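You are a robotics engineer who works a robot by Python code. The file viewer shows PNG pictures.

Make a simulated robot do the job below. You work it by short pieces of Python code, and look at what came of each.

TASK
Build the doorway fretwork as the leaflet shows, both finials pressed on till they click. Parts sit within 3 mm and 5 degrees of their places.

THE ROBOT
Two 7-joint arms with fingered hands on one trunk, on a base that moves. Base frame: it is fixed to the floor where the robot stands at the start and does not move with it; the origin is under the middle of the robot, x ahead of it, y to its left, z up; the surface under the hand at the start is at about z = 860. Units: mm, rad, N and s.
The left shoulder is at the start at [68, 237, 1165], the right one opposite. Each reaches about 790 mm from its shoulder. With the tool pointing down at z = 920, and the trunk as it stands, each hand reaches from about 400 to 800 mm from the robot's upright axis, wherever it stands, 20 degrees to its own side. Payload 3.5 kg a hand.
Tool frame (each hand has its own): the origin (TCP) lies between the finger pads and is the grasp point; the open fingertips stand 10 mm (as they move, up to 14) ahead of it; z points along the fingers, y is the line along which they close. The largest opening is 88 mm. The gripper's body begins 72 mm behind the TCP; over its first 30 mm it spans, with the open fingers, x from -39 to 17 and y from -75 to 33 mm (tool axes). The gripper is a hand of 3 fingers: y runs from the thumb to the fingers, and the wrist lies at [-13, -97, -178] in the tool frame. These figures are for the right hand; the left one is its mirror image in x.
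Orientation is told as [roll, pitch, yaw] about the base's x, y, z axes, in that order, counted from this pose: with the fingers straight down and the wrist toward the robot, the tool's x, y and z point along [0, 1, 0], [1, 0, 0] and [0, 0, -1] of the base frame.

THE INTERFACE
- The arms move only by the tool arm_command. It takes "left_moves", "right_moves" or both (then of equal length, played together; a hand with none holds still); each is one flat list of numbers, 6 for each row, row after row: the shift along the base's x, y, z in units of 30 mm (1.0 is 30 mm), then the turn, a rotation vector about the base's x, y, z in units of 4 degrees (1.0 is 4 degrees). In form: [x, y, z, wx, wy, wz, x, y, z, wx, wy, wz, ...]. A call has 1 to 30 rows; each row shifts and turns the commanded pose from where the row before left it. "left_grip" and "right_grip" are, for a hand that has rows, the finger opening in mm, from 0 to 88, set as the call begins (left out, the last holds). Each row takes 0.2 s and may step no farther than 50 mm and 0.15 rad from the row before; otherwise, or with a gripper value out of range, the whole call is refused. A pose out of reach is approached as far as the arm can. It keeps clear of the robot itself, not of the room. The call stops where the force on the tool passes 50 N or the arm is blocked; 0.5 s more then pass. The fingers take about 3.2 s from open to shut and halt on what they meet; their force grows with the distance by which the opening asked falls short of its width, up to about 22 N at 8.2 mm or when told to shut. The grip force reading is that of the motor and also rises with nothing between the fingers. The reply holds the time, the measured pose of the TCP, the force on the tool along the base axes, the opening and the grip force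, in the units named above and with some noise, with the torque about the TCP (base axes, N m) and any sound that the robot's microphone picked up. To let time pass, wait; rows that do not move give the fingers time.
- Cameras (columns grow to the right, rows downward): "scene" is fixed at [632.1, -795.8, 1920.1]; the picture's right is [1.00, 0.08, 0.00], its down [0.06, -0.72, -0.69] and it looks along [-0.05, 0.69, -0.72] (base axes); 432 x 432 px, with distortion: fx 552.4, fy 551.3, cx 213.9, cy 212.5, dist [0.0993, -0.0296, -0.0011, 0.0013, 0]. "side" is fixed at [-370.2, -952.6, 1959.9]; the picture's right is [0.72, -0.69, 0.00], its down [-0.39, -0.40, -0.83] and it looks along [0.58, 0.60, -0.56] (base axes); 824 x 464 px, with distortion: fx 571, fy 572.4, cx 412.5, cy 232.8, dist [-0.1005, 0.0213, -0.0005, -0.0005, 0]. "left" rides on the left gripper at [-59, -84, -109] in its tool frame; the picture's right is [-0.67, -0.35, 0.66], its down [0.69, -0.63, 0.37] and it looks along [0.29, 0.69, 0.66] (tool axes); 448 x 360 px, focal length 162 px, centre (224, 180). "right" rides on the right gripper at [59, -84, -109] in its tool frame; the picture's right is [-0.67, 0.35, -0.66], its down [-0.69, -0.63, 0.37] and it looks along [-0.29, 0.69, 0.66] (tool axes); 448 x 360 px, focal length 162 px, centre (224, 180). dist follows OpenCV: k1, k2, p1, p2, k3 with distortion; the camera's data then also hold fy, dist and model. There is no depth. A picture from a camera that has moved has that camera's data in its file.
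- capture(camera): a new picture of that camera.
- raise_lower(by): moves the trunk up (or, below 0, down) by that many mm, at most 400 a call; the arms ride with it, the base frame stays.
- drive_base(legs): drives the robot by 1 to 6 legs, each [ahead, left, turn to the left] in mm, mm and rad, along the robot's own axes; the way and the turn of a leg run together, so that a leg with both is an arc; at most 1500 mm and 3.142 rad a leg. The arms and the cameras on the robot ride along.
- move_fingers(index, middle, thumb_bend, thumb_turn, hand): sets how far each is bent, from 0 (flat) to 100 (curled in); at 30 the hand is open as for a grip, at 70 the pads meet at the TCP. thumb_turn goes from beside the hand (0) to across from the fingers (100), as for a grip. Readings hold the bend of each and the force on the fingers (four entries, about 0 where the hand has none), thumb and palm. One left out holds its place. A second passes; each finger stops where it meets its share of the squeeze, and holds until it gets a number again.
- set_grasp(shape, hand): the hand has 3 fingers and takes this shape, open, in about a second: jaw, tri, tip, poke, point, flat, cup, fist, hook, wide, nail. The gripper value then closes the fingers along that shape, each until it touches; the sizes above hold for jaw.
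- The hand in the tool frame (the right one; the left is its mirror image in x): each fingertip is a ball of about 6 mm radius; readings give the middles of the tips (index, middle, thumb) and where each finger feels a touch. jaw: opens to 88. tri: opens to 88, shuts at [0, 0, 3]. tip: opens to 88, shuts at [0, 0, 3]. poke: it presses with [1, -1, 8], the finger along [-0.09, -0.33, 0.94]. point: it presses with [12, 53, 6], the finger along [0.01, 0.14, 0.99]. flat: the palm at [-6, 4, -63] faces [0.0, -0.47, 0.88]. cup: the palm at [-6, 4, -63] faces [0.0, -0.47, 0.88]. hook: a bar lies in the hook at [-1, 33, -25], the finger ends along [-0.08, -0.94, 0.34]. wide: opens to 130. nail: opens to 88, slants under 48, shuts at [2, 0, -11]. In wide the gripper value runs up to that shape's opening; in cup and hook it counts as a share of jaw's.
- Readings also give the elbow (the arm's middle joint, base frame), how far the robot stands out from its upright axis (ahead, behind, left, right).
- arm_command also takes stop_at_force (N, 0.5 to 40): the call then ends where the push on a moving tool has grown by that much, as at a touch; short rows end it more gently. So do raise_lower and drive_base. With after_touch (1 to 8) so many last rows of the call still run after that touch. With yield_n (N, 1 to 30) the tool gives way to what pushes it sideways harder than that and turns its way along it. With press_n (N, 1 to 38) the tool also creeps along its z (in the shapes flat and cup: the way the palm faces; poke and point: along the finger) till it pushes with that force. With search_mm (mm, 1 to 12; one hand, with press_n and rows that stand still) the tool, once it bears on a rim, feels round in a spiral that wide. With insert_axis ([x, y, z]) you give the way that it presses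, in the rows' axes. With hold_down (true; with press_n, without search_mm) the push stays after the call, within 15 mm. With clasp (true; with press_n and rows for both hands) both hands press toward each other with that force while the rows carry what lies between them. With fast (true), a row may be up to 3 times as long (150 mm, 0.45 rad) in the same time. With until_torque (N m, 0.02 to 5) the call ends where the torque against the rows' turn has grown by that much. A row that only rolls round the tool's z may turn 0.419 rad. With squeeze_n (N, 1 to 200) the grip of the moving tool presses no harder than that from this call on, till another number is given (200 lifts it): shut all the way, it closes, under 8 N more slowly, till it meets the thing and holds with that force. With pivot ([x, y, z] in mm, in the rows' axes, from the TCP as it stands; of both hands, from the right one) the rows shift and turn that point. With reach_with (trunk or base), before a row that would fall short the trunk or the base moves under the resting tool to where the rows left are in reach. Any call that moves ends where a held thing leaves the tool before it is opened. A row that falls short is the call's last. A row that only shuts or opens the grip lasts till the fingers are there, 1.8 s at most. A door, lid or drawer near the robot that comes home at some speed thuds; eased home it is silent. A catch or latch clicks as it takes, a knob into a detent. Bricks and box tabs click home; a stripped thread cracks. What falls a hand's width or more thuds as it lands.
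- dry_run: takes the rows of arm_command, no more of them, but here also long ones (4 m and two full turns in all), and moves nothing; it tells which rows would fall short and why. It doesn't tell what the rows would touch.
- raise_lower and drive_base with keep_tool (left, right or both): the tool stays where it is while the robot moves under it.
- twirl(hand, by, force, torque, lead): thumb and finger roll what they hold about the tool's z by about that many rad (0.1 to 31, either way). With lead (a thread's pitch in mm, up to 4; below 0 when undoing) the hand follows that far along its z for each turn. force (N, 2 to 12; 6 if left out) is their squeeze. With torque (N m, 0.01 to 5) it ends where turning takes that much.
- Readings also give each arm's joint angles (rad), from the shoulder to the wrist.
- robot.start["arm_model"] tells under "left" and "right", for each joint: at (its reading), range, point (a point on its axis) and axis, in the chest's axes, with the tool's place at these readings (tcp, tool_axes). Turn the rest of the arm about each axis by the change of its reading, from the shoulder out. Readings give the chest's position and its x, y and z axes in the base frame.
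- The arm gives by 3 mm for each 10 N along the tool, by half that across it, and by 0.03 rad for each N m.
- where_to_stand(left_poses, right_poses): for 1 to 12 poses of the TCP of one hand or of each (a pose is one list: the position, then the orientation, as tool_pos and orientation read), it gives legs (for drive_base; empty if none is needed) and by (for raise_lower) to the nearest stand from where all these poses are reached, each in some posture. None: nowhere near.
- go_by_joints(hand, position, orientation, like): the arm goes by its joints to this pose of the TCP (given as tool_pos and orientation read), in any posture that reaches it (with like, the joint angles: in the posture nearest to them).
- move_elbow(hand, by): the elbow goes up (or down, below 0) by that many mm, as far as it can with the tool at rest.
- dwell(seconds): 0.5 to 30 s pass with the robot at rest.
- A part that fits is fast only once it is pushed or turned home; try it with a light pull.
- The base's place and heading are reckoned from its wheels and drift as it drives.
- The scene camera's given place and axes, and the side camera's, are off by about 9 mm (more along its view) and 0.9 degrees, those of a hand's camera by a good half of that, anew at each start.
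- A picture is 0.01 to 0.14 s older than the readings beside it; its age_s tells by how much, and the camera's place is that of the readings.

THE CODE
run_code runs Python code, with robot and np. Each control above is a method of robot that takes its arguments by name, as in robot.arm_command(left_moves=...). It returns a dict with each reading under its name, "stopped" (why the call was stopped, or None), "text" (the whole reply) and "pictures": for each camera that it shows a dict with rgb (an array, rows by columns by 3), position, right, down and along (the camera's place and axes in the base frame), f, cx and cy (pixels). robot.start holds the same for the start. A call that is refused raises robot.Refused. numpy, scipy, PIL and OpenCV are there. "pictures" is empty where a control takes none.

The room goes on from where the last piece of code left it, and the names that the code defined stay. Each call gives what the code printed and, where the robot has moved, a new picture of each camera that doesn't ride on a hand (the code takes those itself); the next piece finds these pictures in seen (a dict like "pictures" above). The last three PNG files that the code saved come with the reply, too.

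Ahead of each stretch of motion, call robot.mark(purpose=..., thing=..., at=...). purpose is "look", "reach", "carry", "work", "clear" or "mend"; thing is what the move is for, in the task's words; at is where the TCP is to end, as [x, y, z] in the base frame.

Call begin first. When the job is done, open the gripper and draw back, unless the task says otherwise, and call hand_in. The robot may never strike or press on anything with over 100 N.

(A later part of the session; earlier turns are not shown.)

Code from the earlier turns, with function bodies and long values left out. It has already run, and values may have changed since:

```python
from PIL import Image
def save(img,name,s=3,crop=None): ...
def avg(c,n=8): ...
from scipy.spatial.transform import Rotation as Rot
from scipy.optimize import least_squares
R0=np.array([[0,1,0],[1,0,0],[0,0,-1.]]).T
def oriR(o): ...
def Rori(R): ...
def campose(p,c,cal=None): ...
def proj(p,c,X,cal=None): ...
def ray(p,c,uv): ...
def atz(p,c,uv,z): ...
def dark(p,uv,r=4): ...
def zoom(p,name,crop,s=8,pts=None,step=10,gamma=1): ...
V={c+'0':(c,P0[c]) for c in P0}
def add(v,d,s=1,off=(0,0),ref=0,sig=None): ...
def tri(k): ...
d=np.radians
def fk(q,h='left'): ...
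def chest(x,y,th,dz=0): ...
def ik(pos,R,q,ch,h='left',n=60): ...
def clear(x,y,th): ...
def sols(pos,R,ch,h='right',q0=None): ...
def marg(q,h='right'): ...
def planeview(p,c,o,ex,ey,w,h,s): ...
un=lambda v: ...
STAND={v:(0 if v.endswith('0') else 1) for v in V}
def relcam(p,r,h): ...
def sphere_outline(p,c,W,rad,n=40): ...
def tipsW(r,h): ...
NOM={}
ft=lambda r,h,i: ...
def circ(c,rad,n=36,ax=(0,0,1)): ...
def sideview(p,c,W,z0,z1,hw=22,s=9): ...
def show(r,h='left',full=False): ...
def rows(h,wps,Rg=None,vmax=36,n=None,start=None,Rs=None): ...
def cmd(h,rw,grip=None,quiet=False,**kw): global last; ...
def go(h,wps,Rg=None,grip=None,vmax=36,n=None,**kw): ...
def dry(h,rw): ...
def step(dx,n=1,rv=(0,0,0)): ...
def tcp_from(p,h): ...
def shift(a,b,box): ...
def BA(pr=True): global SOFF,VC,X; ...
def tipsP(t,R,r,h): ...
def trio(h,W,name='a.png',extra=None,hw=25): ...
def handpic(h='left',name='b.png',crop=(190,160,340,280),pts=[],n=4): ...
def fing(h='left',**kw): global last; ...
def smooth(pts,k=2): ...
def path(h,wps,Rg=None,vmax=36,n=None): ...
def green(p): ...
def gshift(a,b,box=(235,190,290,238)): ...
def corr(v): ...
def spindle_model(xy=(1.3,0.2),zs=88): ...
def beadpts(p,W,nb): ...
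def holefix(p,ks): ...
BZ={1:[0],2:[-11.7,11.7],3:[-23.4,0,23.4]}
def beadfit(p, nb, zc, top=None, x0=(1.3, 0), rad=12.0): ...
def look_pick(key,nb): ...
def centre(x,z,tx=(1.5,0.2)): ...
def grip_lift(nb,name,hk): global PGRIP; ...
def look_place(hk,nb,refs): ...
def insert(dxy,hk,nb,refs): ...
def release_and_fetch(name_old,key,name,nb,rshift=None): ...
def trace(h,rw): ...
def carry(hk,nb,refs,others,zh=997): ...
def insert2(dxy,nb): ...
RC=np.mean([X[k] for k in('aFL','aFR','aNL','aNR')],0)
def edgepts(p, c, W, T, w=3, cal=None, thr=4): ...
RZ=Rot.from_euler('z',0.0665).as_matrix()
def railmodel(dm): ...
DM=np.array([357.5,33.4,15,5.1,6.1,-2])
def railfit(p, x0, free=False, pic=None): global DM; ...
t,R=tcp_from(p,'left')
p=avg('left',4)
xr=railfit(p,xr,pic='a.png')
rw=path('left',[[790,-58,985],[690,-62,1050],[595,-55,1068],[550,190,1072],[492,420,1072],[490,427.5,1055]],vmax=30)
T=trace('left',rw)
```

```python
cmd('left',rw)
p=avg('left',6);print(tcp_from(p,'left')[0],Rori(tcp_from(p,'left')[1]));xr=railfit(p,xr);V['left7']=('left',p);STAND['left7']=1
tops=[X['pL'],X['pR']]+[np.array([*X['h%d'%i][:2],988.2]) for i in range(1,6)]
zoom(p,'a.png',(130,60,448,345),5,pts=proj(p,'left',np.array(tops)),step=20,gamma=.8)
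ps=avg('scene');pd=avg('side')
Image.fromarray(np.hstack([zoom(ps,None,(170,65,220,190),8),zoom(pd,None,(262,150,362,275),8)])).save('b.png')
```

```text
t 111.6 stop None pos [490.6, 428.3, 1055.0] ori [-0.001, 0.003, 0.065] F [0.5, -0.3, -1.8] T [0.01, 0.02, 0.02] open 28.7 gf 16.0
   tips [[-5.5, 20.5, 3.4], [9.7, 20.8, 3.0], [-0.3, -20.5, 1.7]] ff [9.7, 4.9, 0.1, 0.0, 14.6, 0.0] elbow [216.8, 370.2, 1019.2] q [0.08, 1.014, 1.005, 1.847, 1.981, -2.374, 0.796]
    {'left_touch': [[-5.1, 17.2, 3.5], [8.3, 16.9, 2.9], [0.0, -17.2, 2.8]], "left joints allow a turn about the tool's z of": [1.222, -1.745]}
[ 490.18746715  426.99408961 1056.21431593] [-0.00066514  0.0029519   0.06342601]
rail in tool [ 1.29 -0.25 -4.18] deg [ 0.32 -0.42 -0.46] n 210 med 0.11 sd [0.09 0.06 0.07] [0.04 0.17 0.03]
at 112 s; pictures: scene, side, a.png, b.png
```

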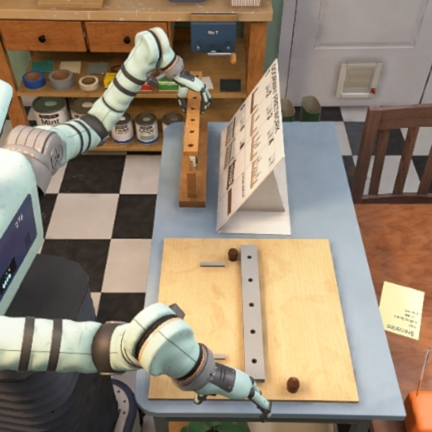

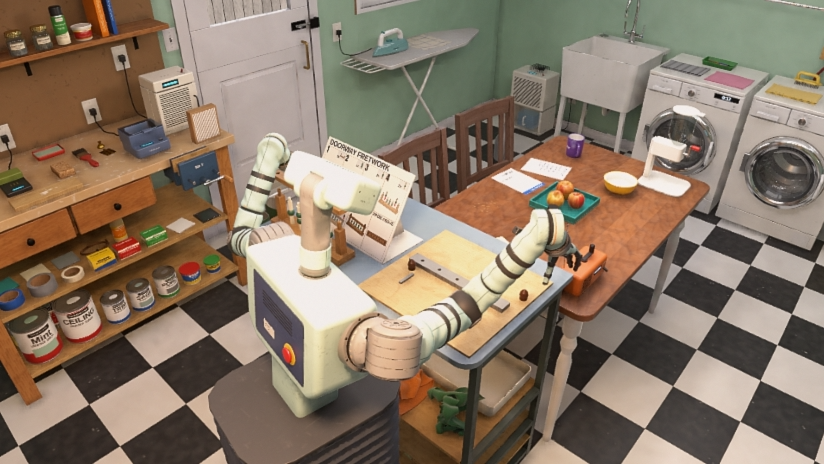

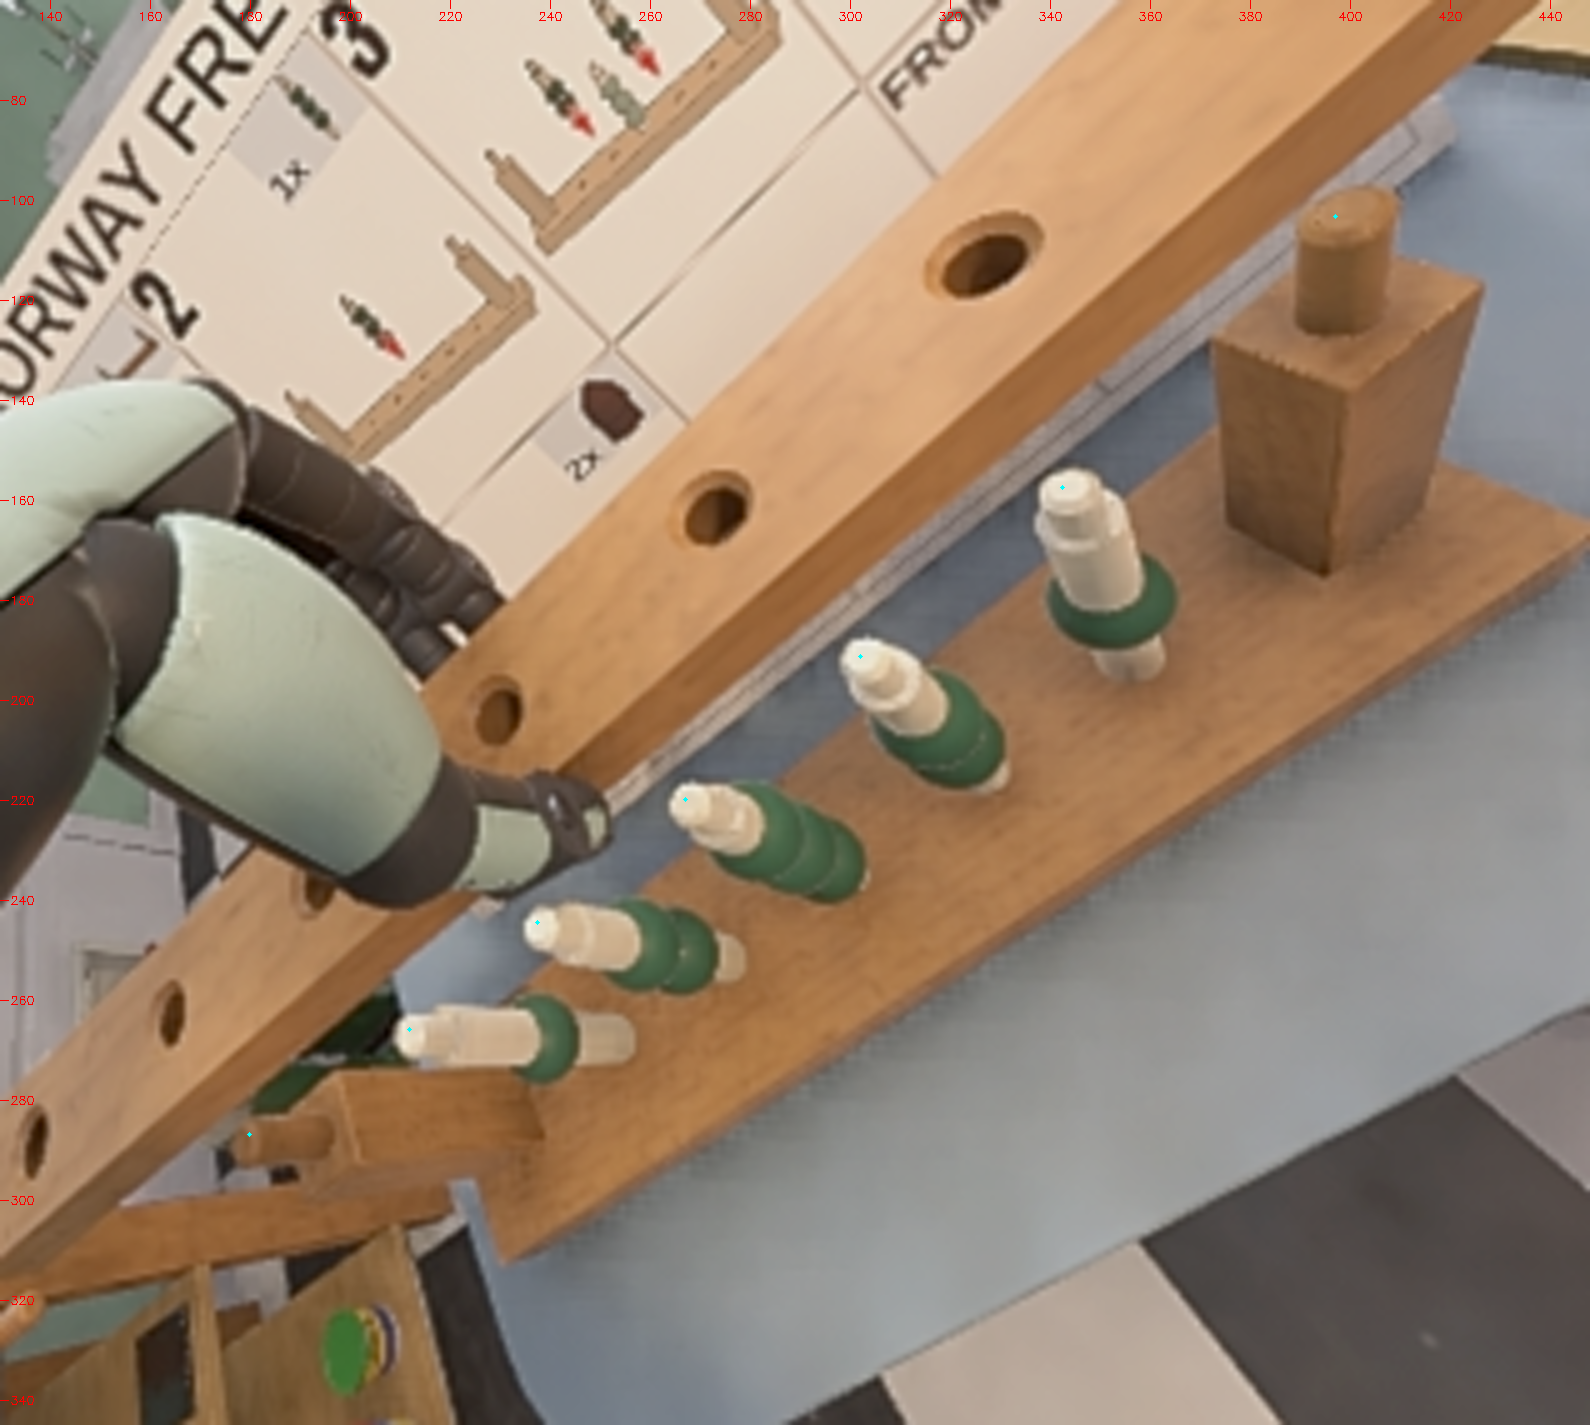

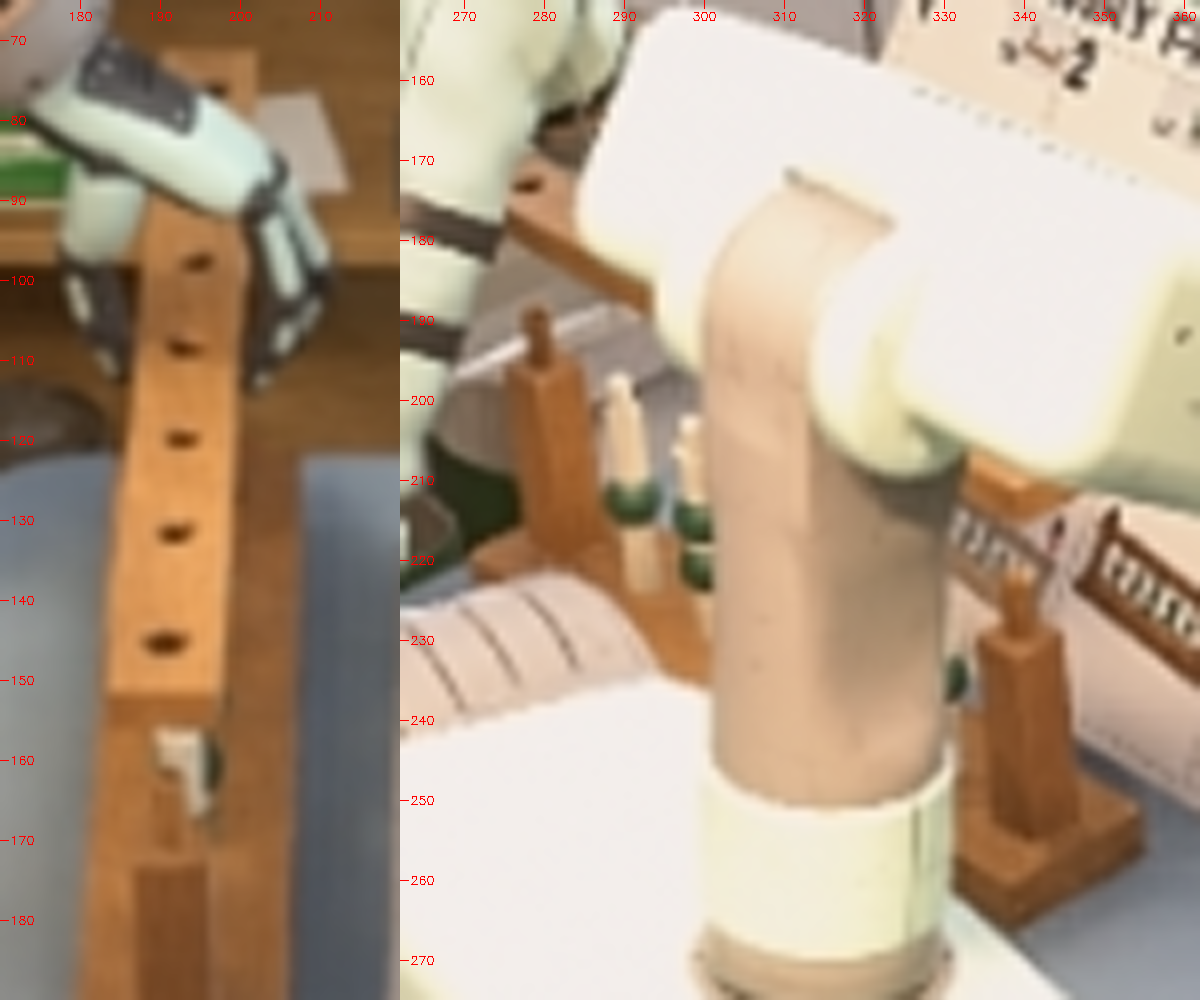

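```python
FD=np.array([36.,181.,12.,90.5,6.,45.8,23.4]) # base half width, half length, post half width, post height, pin r, bead height, bead pitch
NB=[1,2,3,2,1]
def framemodel(fd,cam,beads=True):
    bw,bl,pw,ph,pr,bh,bp=fd;Pn=[];Tn=[];b=154.6
    def line(a,c,n):
        a=np.array(a,float);c=np.array(c,float)
        for s in np.linspace(.12,.88,n): Pn.append(a+s*(c-a));Tn.append(un(c-a))
    line([-bw,-bl,0],[-bw,bl,0],30);line([-bw,bl,0],[-14,bl,0],4);line([-bw,-bl,0],[-14,-bl,0],4)
    for s in(1,-1):
        y=s*b
        for cx,cy in((-1,-s),(-1,s),(1,-s)): line([cx*pw,y+cy*pw,0],[cx*pw,y+cy*pw,ph],10)
        line([-pw,y-pw,ph],[-pw,y+pw,ph],5);line([-pw,y-s*pw,ph],[pw,y-s*pw,ph],5);line([-pw,y-s*pw,0],[pw,y-s*pw,0],5)
        a=un((np.array([0,y,0])-cam)*[1,1,0]);e=np.cross(a,[0,0,1.])
        for sg in(1,-1): line(sg*pr*e+[0,y,ph+3],sg*pr*e+[0,y,ph+24],5)
    if beads:
      for i,nb in enumerate(NB):
        y=(2-i)*49.95;C=[np.array([0,y,bh+z/23.4*bp]) for z in BZ[nb]]
        for j,c in enumerate(C):
            a=un(c-cam);u=un(np.cross(a,[0,0,1.]));v=np.cross(a,u)
            for k in ([0,np.pi] if j else [0,.35,.7,np.pi-.7,np.pi-.35,np.pi]):
                Pn.append(c+12.2*(np.cos(k)*u+np.sin(k)*v));Tn.append(-np.sin(k)*u+np.cos(k)*v)
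    return np.array(Pn),np.array(Tn)
def TR(x): return np.array(x[:3]),R0@Rot.from_rotvec(x[3:6]).as_matrix()
def hidden(W,cam,xr,m=2.5):
    t,R=TR(xr);o=R.T@(cam-t);D=(W-cam)@R;lo=np.array([-17-m,-180-m,-16-m]);hi=np.array([17+m,180+m,m])
    a=(lo-o)/D;b=(hi-o)/D;t0=np.minimum(a,b).max(1);t1=np.maximum(a,b).min(1);return (t0<t1)&(t0<1)
def framefit(p,x0,xr,free=False,pic=None,Rtool=None):
    global FD
    N=dict(NOM['left']);N['rgb']=p['rgb'];cam=campose(N,'left')[0];x=np.concatenate([x0,FD]) if free else np.array(x0,float);F0=FD.copy()
    Rt=tcp_from(p,'left')[1]
    def pts(x):
        t,R=TR(x);Pn,Tn=framemodel(x[6:] if free else FD,R.T@(cam-t));return Pn@R.T+t,Tn@R.T
    for w in(3,2,1.2,1.2):
        W,Tn=pts(x);hd=hidden(W,cam,xr);E=[e for e in edgepts(N,'left',W,Tn,w,thr=10) if not hd[e[0]]]
        I=[e[0] for e in E];U=np.array([e[1] for e in E]);Nn=np.array([e[2] for e in E])
        def f(x):
            r=((proj(N,'left',pts(x)[0][I])-U)*Nn).sum(1);up=(Rt@TR(x)[1])[:2,2]/.003*.3
            return np.concatenate([r,up,(x[6:]-F0)*.2 if free else []])
        s=least_squares(f,x,loss='cauchy',f_scale=.4,x_scale='jac');x=s.x
    sd=np.sqrt(np.diag(np.linalg.inv(s.jac.T@s.jac)))*.3
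    print('frame in tool',x[:3].round(2),'deg',np.degrees(x[3:6]).round(2),'n',len(E),'med',np.median(np.abs(s.fun)).round(2),'sd',sd[:3].round(2),np.degrees(sd[3:6]).round(2))
    if free: FD=x[6:];print('dims',FD.round(2))
    if pic:
        t,R=TR(xr);zoom(p,pic,(110,0,448,345),4,pts=proj(N,'left',np.vstack([pts(x)[0][I],railmodel(DM)[0]@R.T+t])),step=20,gamma=.8)
    return x[:6]
FZ=Rot.from_euler('z',0.0648).as_matrix()
def frame0(p):
    t,R=tcp_from(p,'left');return np.concatenate([R.T@(X['h3']-t),Rot.from_matrix(R0.T@R.T@FZ).as_rotvec()])
def rel(xr,xf):
    tr,Rr=TR(xr);tf,Rf=TR(xf)
    o=[Rf.T@(Rr@[0,y,-16]+tr-tf)-[0,y,0] for y in(154.6,0,-154.6)];rv=Rot.from_matrix(Rf.T@Rr).as_rotvec()
    print('rail underside vs frame  L',o[0].round(2),' M',o[1].round(2),' R',o[2].round(2),' deg',np.degrees(rv).round(2))
    return np.array(o),rv
xf=framefit(p,frame0(p)+[0,-1.5,0,0,0,0],xr,True,'a.png');print(frame0(p));o,rv=rel(xr,xf)
tf,Rf=TR(xf)
for nm,uv,zz,y in[('pR',(1348,209),117.3,-154.6),('5',(1070,487),104,-99.9),('4',(865,658),104,-49.95),('3',(689,804),104,0),('2',(541,928),104,49.95),('1',(410,1036),104,99.9),('pL',(245,1144),117.3,154.6)]:
    c,dd=ray(NOM['left'],'left',np.array(uv)/5+[130,60]);c=Rf.T@(c-tf);dd=Rf.T@dd;print(nm,(c+dd*(zz-c[2])/dd[2]-[0,y,0]).round(1))
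```

```text
frame in tool [  1.24  -2.63 169.68] deg [0.01 0.14 0.07] n 172 med 0.12 sd [0.07 0.12 0.39] [0.07 0.1  0.03]
dims [ 35.69 179.36  12.43  89.43   5.65  44.95  23.86]
[  2.06326672   0.21405611 172.12960553   0.00066311  -0.00295236   0.001373  ]
rail underside vs frame  L [  3.52   0.15 158.72]  M [  2.09   0.16 157.87]  R [  0.67   0.17 157.01]  deg [ 0.32 -0.57 -0.53]
pR [  0.2  -0.3 117.3]
5 [  0.2  -0.2 104. ]
4 [ -0.   -0.3 104. ]
3 [ -0.1   0.  104. ]
2 [ -0.4  -0.7 104. ]
1 [ -0.4  -0.8 104. ]
pL [ -0.5  -0.6 117.3]
at 112 s; pictures: a.png
```

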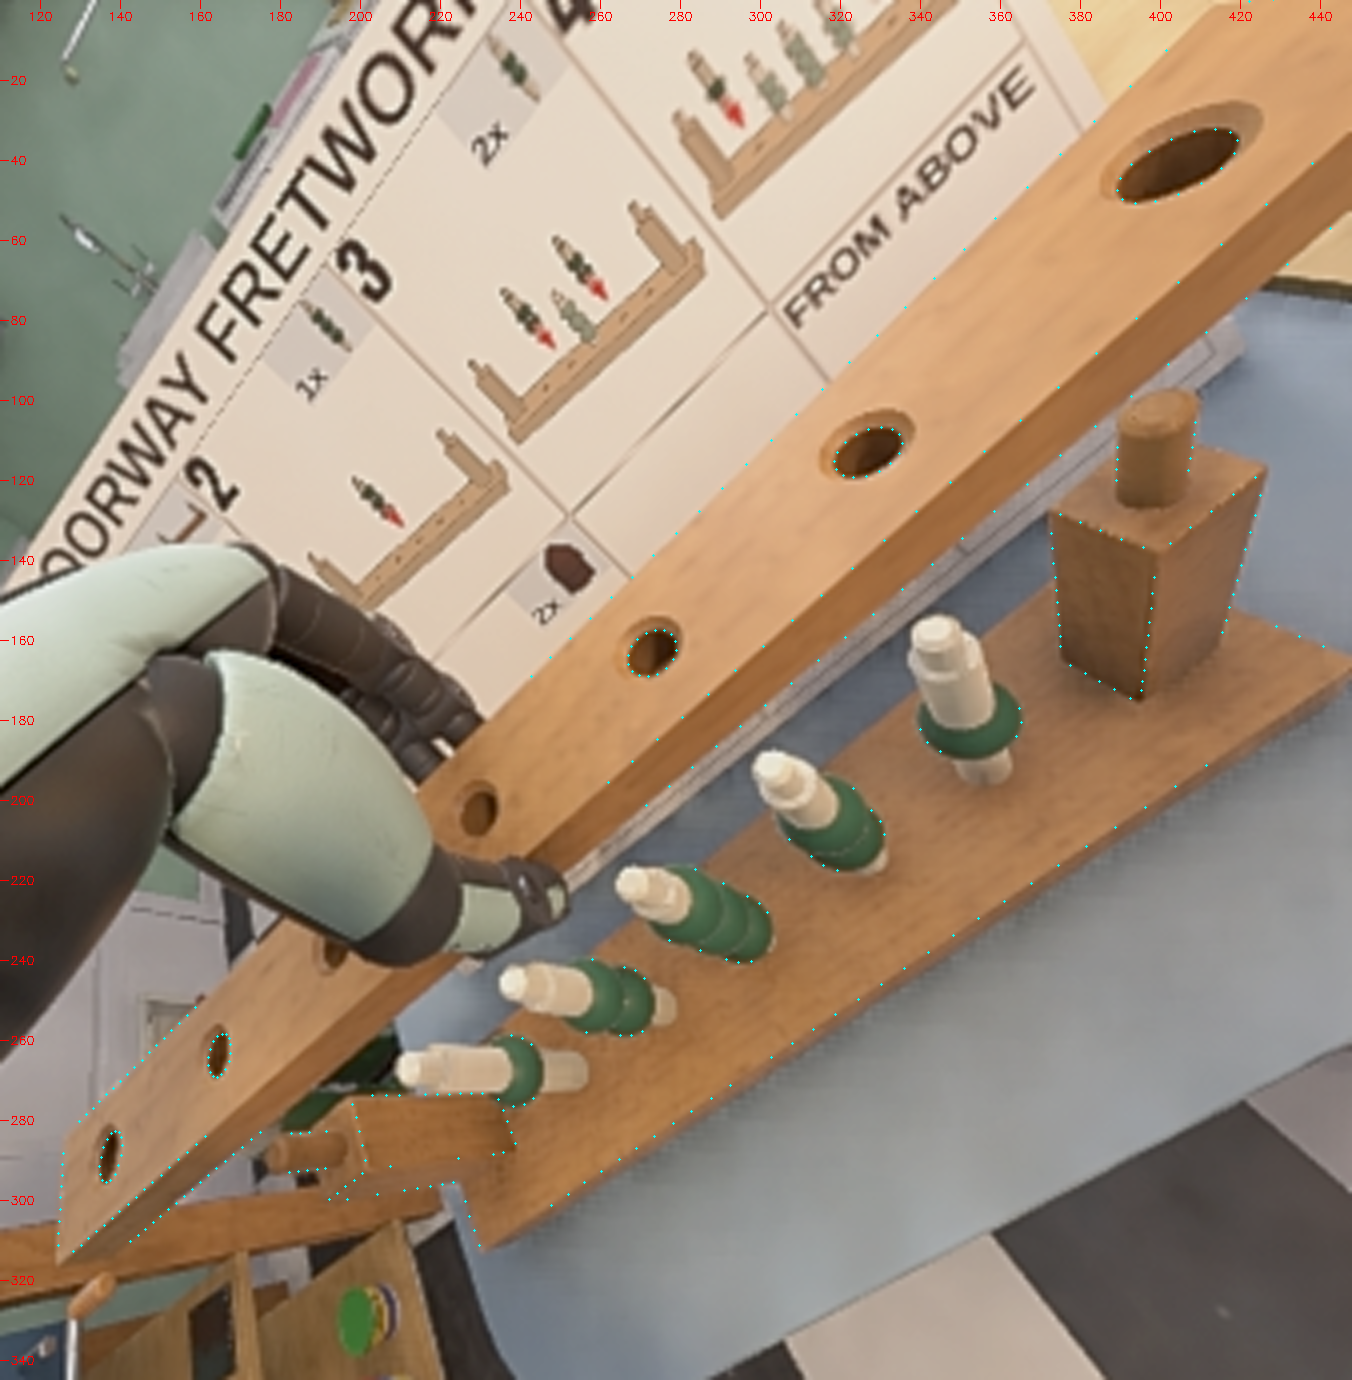

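```python
def railstep(o,rv,zt,n,gain=1.,**kw):
    dx=FZ@np.array([-o[1][0]*gain,-o[1][1]*gain,zt-o[1][2]]);r=-FZ@rv*gain*[1,.7,1]
    return cmd('left',step(dx,n,r),**kw)
def raillook():
    global p,xr,xf,o,rv
    p=avg('left',6);xr=railfit(p,xr);xf=framefit(p,frame0(p)+FOFF,xr,pic='a.png');o,rv=rel(xr,xf)
    ps=avg('scene');pd=avg('side')
    Image.fromarray(np.hstack([zoom(ps,None,(170,80,220,205),8),zoom(pd,None,(262,165,362,290),8)])).save('b.png')
FOFF=np.array([-.5,-2,-2,0,0,0])
railstep(o,rv,123,5);raillook()
```

```text
t 113.0 stop None pos [488.5, 428.0, 1018.3] ori [-0.003, 0.011, 0.073] F [0.1, -0.1, -0.7] T [-0.01, 0.03, 0.0] open 28.7 gf 15.6
   tips [[-5.5, 20.5, 3.4], [9.7, 20.8, 3.0], [-0.3, -20.5, 1.7]] ff [9.8, 5.0, 0.0, 0.1, 14.7, 0.0] elbow [213.7, 355.8, 986.9] q [0.08, 0.909, 0.995, 1.873, 1.883, -2.347, 0.724]
    {'left_touch': [[-5.1, 17.0, 2.6], [9.6, 16.7, 3.0], [-0.6, -16.8, 2.0]], "left joints allow a turn about the tool's z of": [1.222, -1.745]}
rail in tool [ 1.38 -0.3  -4.23] deg [ 0.27 -0.45 -0.53] n 207 med 0.11 sd [0.08 0.05 0.07] [0.03 0.17 0.03]
frame in tool [  1.37   0.25 133.29] deg [ 0.06 -0.62 -0.44] n 143 med 0.14 sd [0.07 0.07 0.17] [0.06 0.09 0.03]
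rail underside vs frame  L [  1.12   0.21 122.08]  M [  0.88   0.21 121.52]  R [  0.64   0.21 120.96]  deg [ 0.21  0.17 -0.09]
at 113 s; pictures: scene, side, a.png, b.png
```

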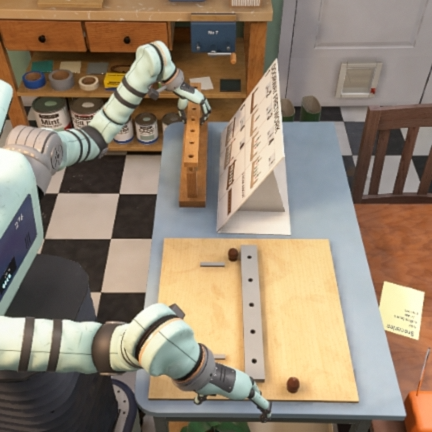

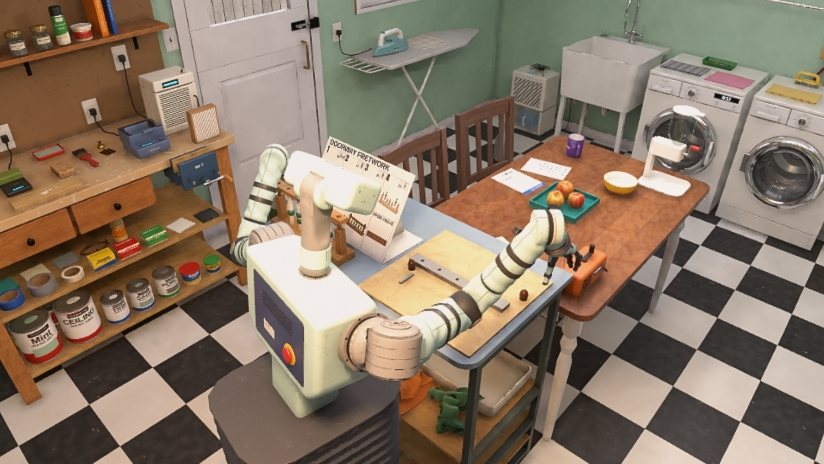

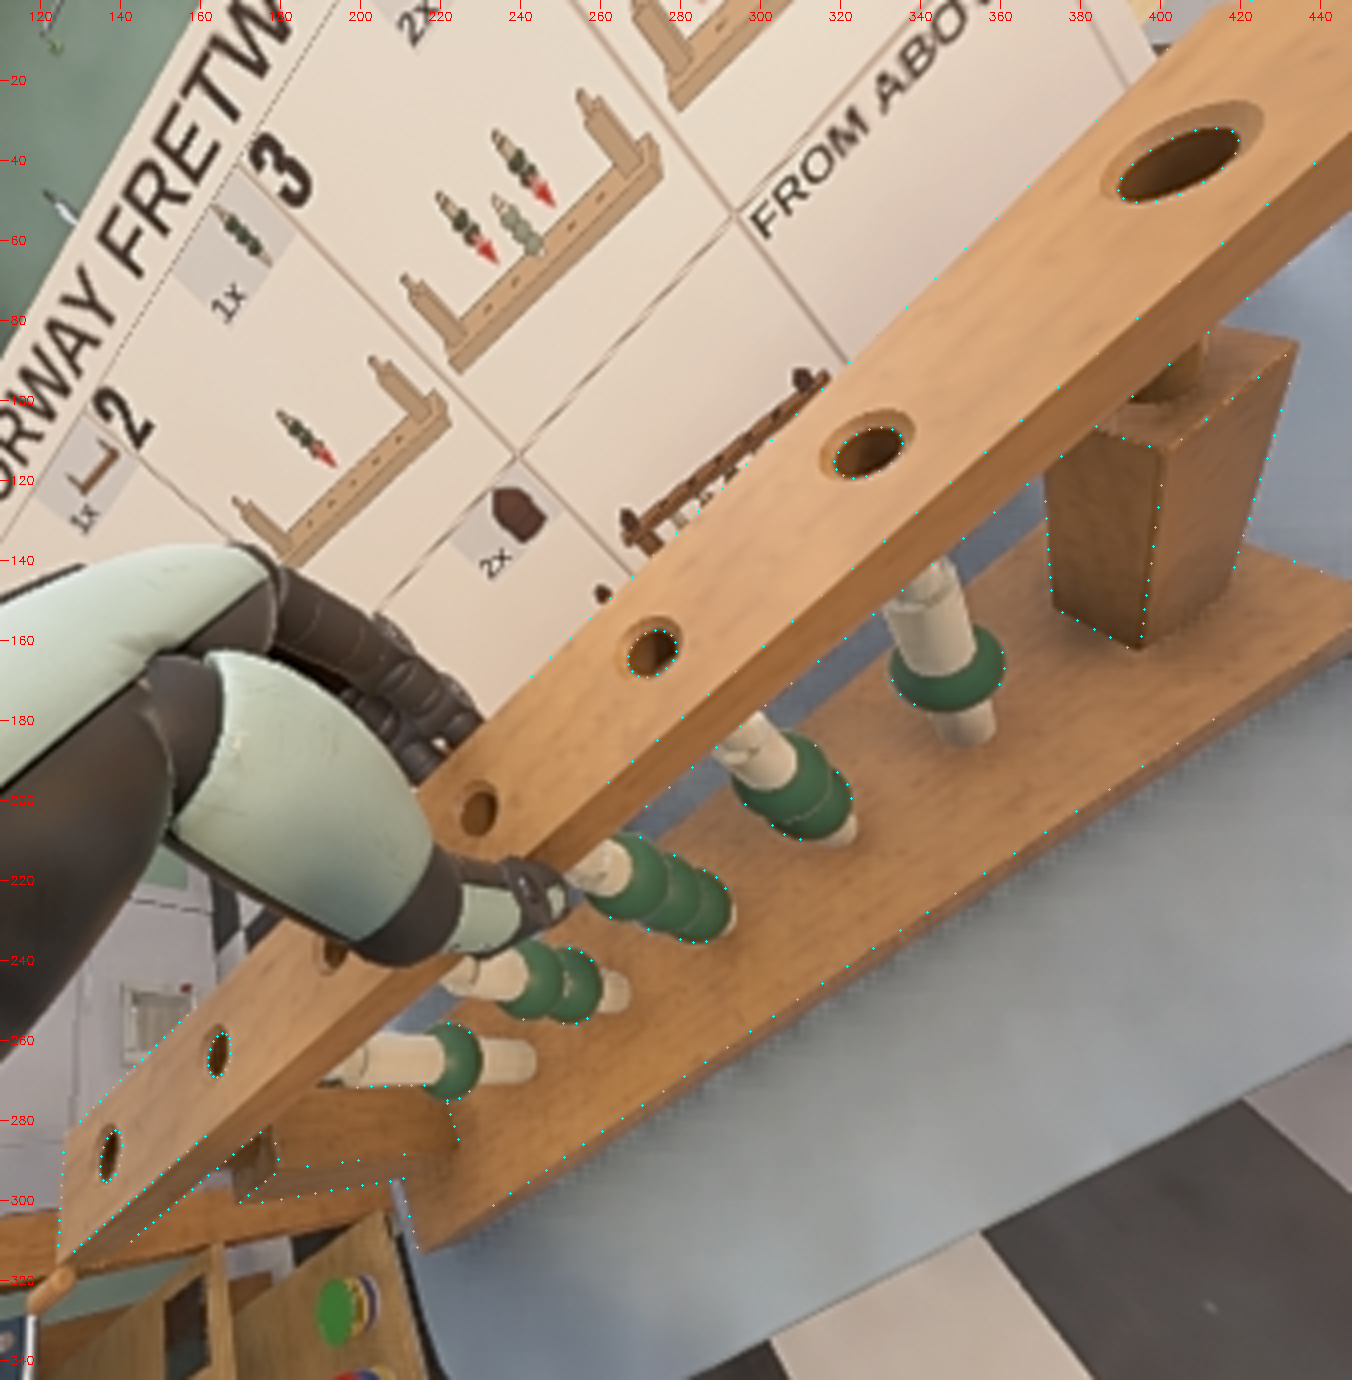

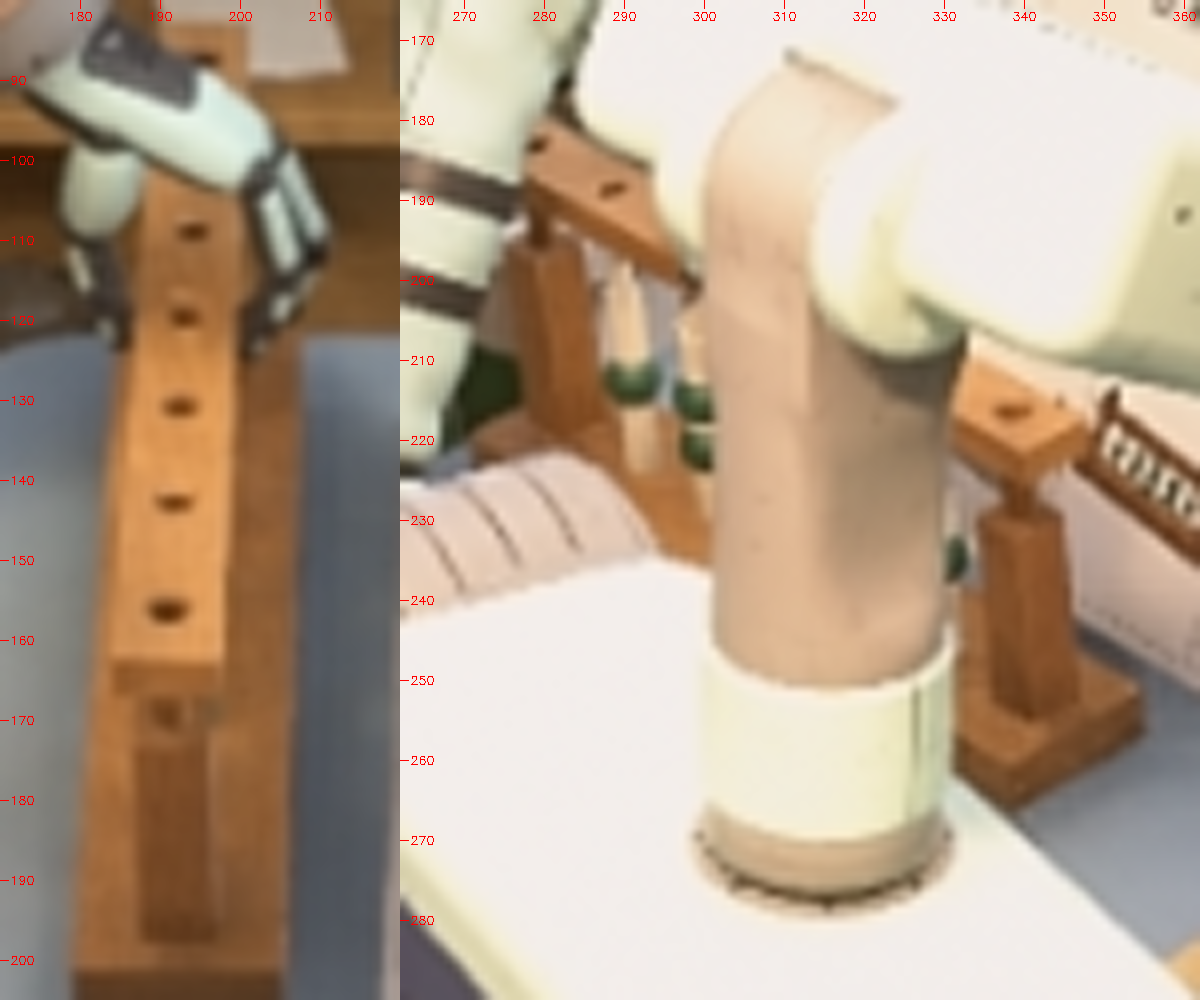

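```python
dx=FZ@np.array([-o[1][0],-o[1][1],-3]);r_=-FZ@rv*[1,0,1]
cmd('left',np.vstack([step(dx,2,r_),step([0,0,-10.5],6)]),stop_at_force=3)
raillook()
```

```text
t 115.0 stop stopped in row 7 (left hand): the force on the tool changed by as much as was asked; the commanded pose now lies on the row's line, as far along as the tool got pos [486.9, 427.0, 1011.9] ori [-0.003, 0.011, 0.073] F [-0.2, 0.3, -0.9] T [-0.03, -0.01, 0.0] open 28.7 gf 15.7
   tips [[-5.5, 20.5, 3.4], [9.7, 20.8, 3.0], [0.9, -20.7, 1.8]] ff [9.8, 5.0, 0.1, 0.0, 14.6, 0.1] elbow [217.2, 348.4, 981.1] q [0.093, 0.878, 1.002, 1.881, 1.871, -2.365, 0.716]
    {'left_touch': [[-4.7, 16.8, 3.3], [9.7, 16.9, 2.8], [1.5, -16.4, 1.4]], "left joints allow a turn about the tool's z of": [1.222, -1.745], 'stopped in row 7 (left hand)': "the force on the tool changed by as much as was asked; the commanded pose now lies on the row's line, as far along as the tool got"}
rail in tool [ 1.63 -0.31 -4.28] deg [-0.56 -0.46 -0.76] n 200 med 0.1 sd [0.08 0.05 0.07] [0.03 0.17 0.03]
frame in tool [  1.69   1.83 125.03] deg [ 0.02 -0.57 -0.46] n 132 med 0.14 sd [0.07 0.07 0.18] [0.07 0.08 0.03]
rail underside vs frame  L [ -0.09  -0.2  111.76]  M [ -0.89  -0.19 113.33]  R [ -1.69  -0.18 114.89]  deg [-0.58  0.1  -0.3 ]
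at 115 s; pictures: scene, side, a.png, b.png
```

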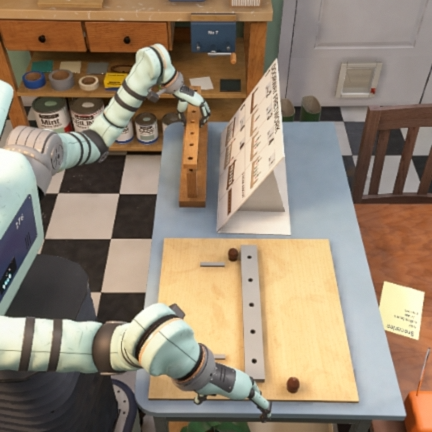

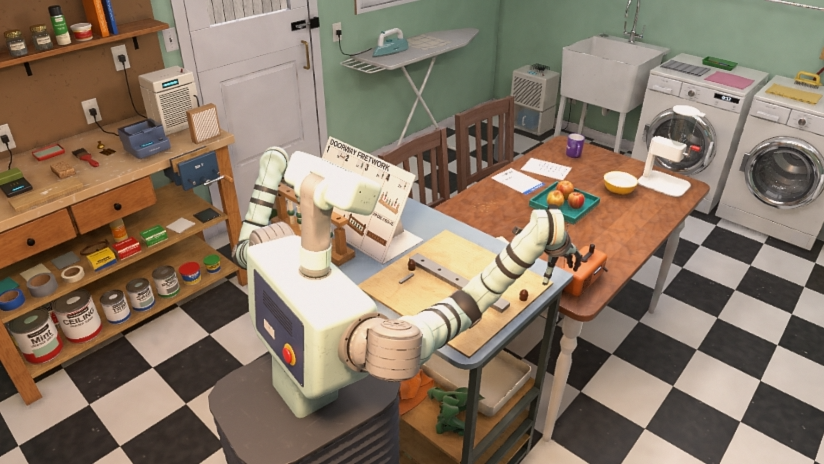

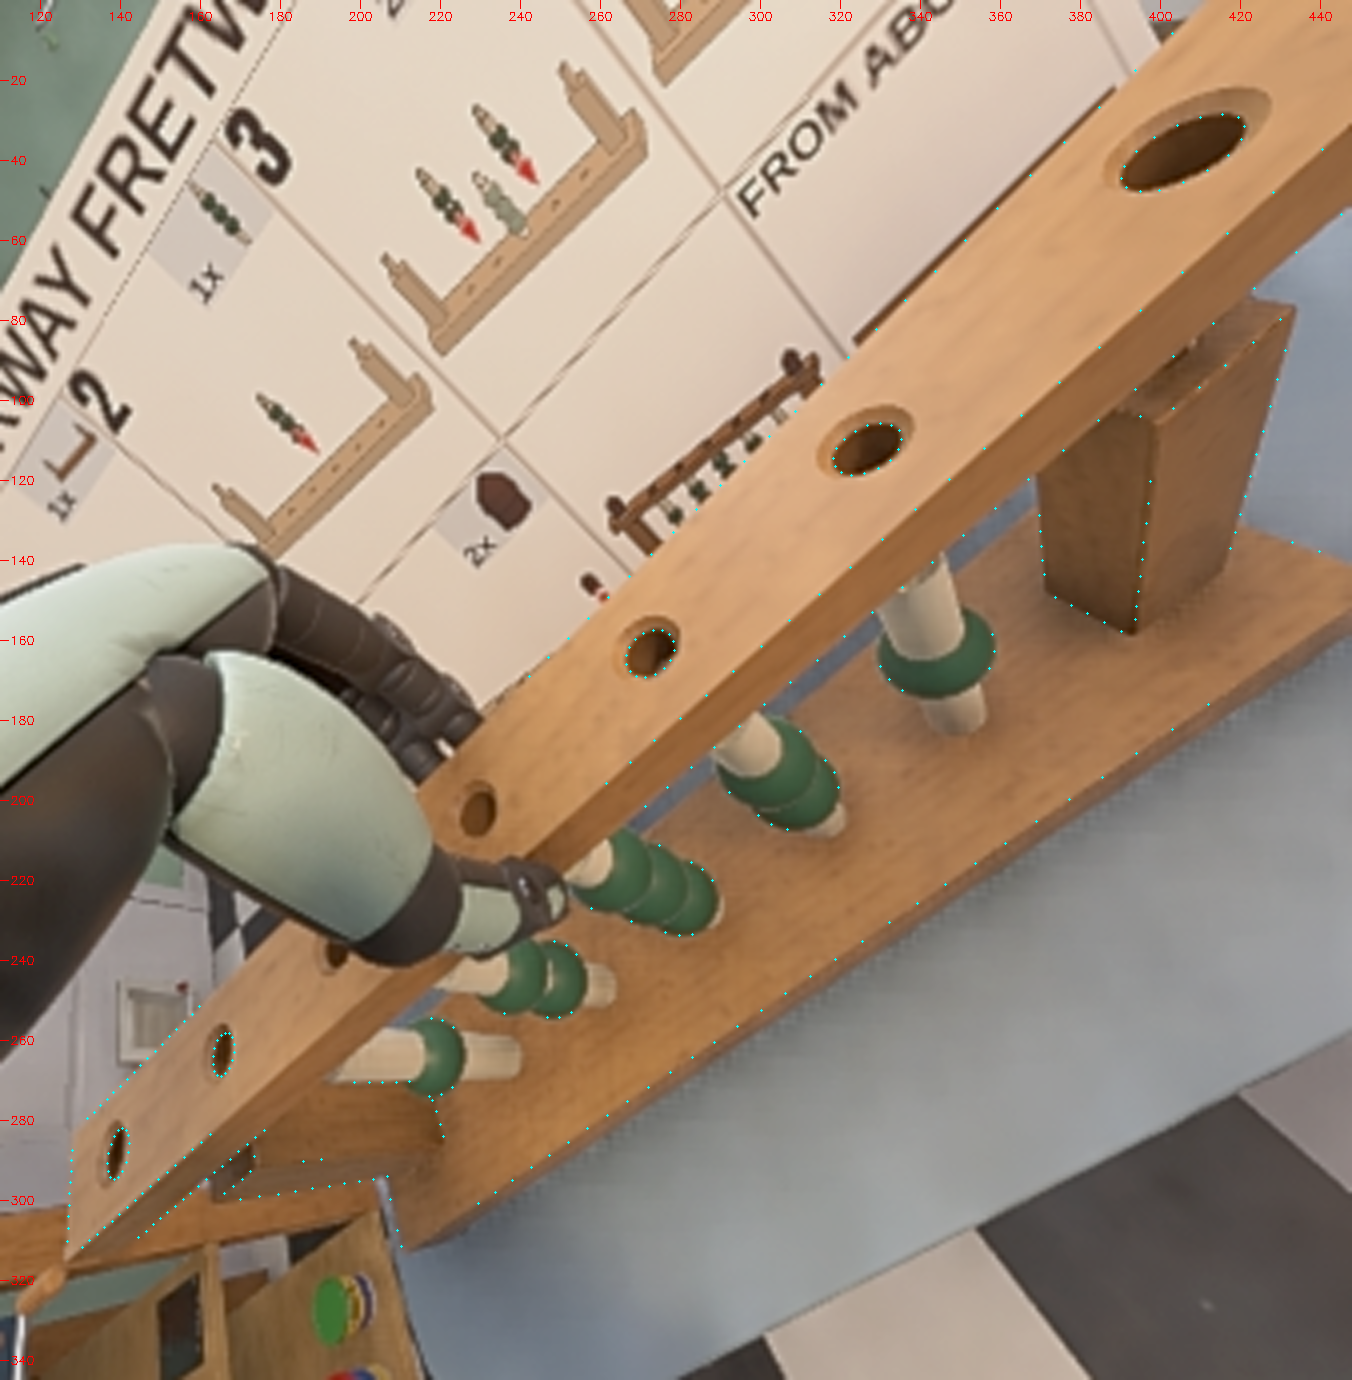

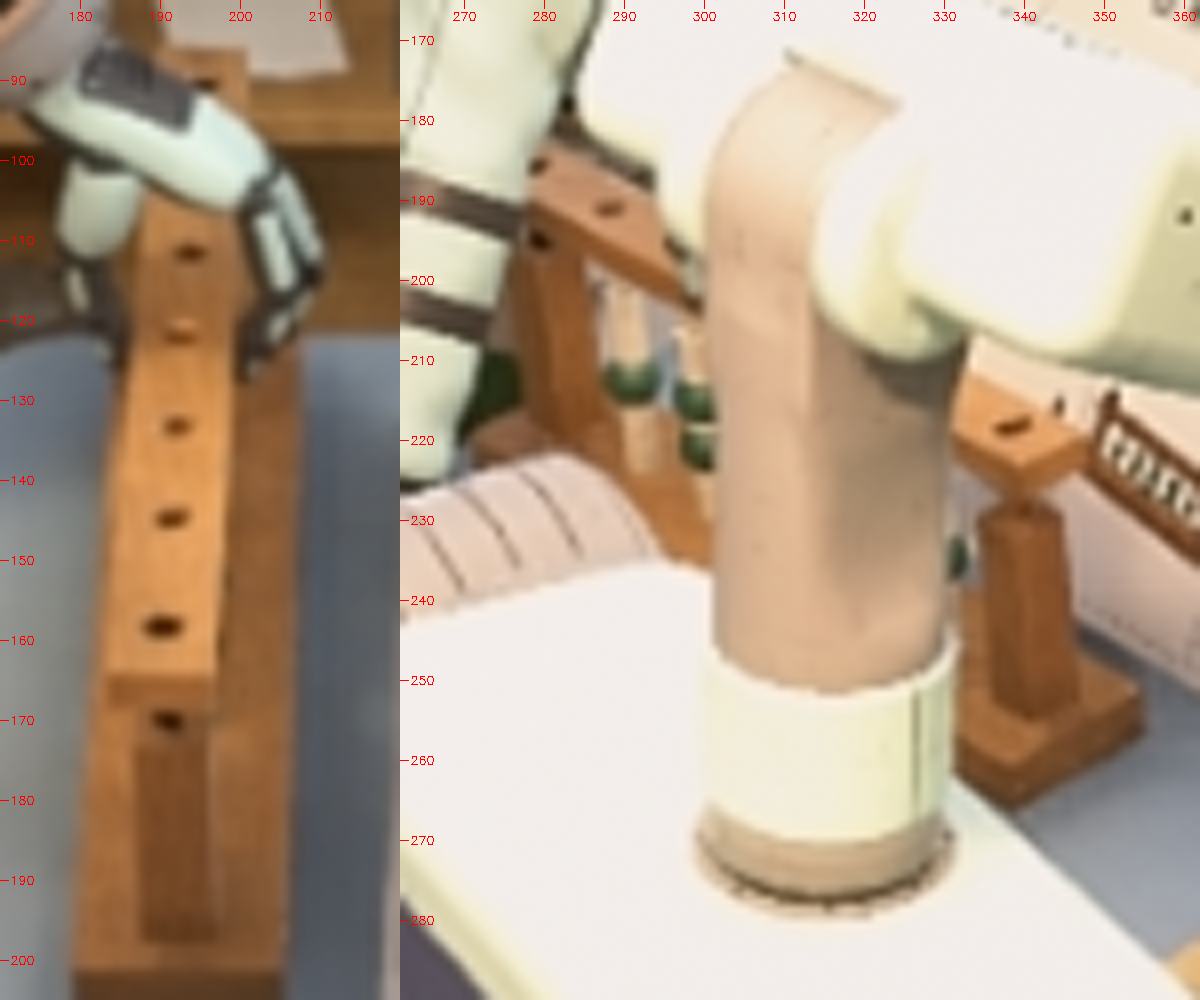

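```python
cmd('left',np.vstack([step([1.0,0.2,0],2,[0.003,0,d(.3)]),step([0,0,-6],4)]),stop_at_force=4)
raillook()
```

```text
t 116.5 stop None pos [488.1, 427.9, 1005.2] ori [-0.003, 0.005, 0.081] F [-0.2, 0.4, -0.3] T [-0.02, 0.03, 0.0] open 28.7 gf 15.8
   tips [[-5.5, 20.5, 3.4], [9.7, 20.8, 3.0], [-0.1, -20.4, 1.9]] ff [9.7, 4.5, 0.0, 0.0, 14.9, 0.1] elbow [219.7, 340.4, 972.5] q [0.103, 0.853, 1.002, 1.883, 1.838, -2.353, 0.696]
    {'left_touch': [[-5.0, 17.6, 2.8], [10.0, 17.0, 2.7], [-0.1, -16.3, 2.3]], "left joints allow a turn about the tool's z of": [1.396, -1.745]}
rail in tool [ 1.81 -0.42 -4.3 ] deg [-2.45 -0.18 -0.73] n 198 med 0.12 sd [0.08 0.06 0.08] [0.04 0.17 0.03]
frame in tool [  1.5   -0.73 119.28] deg [ 0.09 -0.29 -0.89] n 127 med 0.14 sd [0.07 0.07 0.19] [0.07 0.1  0.03]
rail underside vs frame  L [  0.45  -0.35 100.74]  M [  0.9   -0.2  107.59]  R [  1.36  -0.04 114.44]  deg [-2.54  0.09  0.17]
at 117 s; pictures: scene, side, a.png, b.png
```

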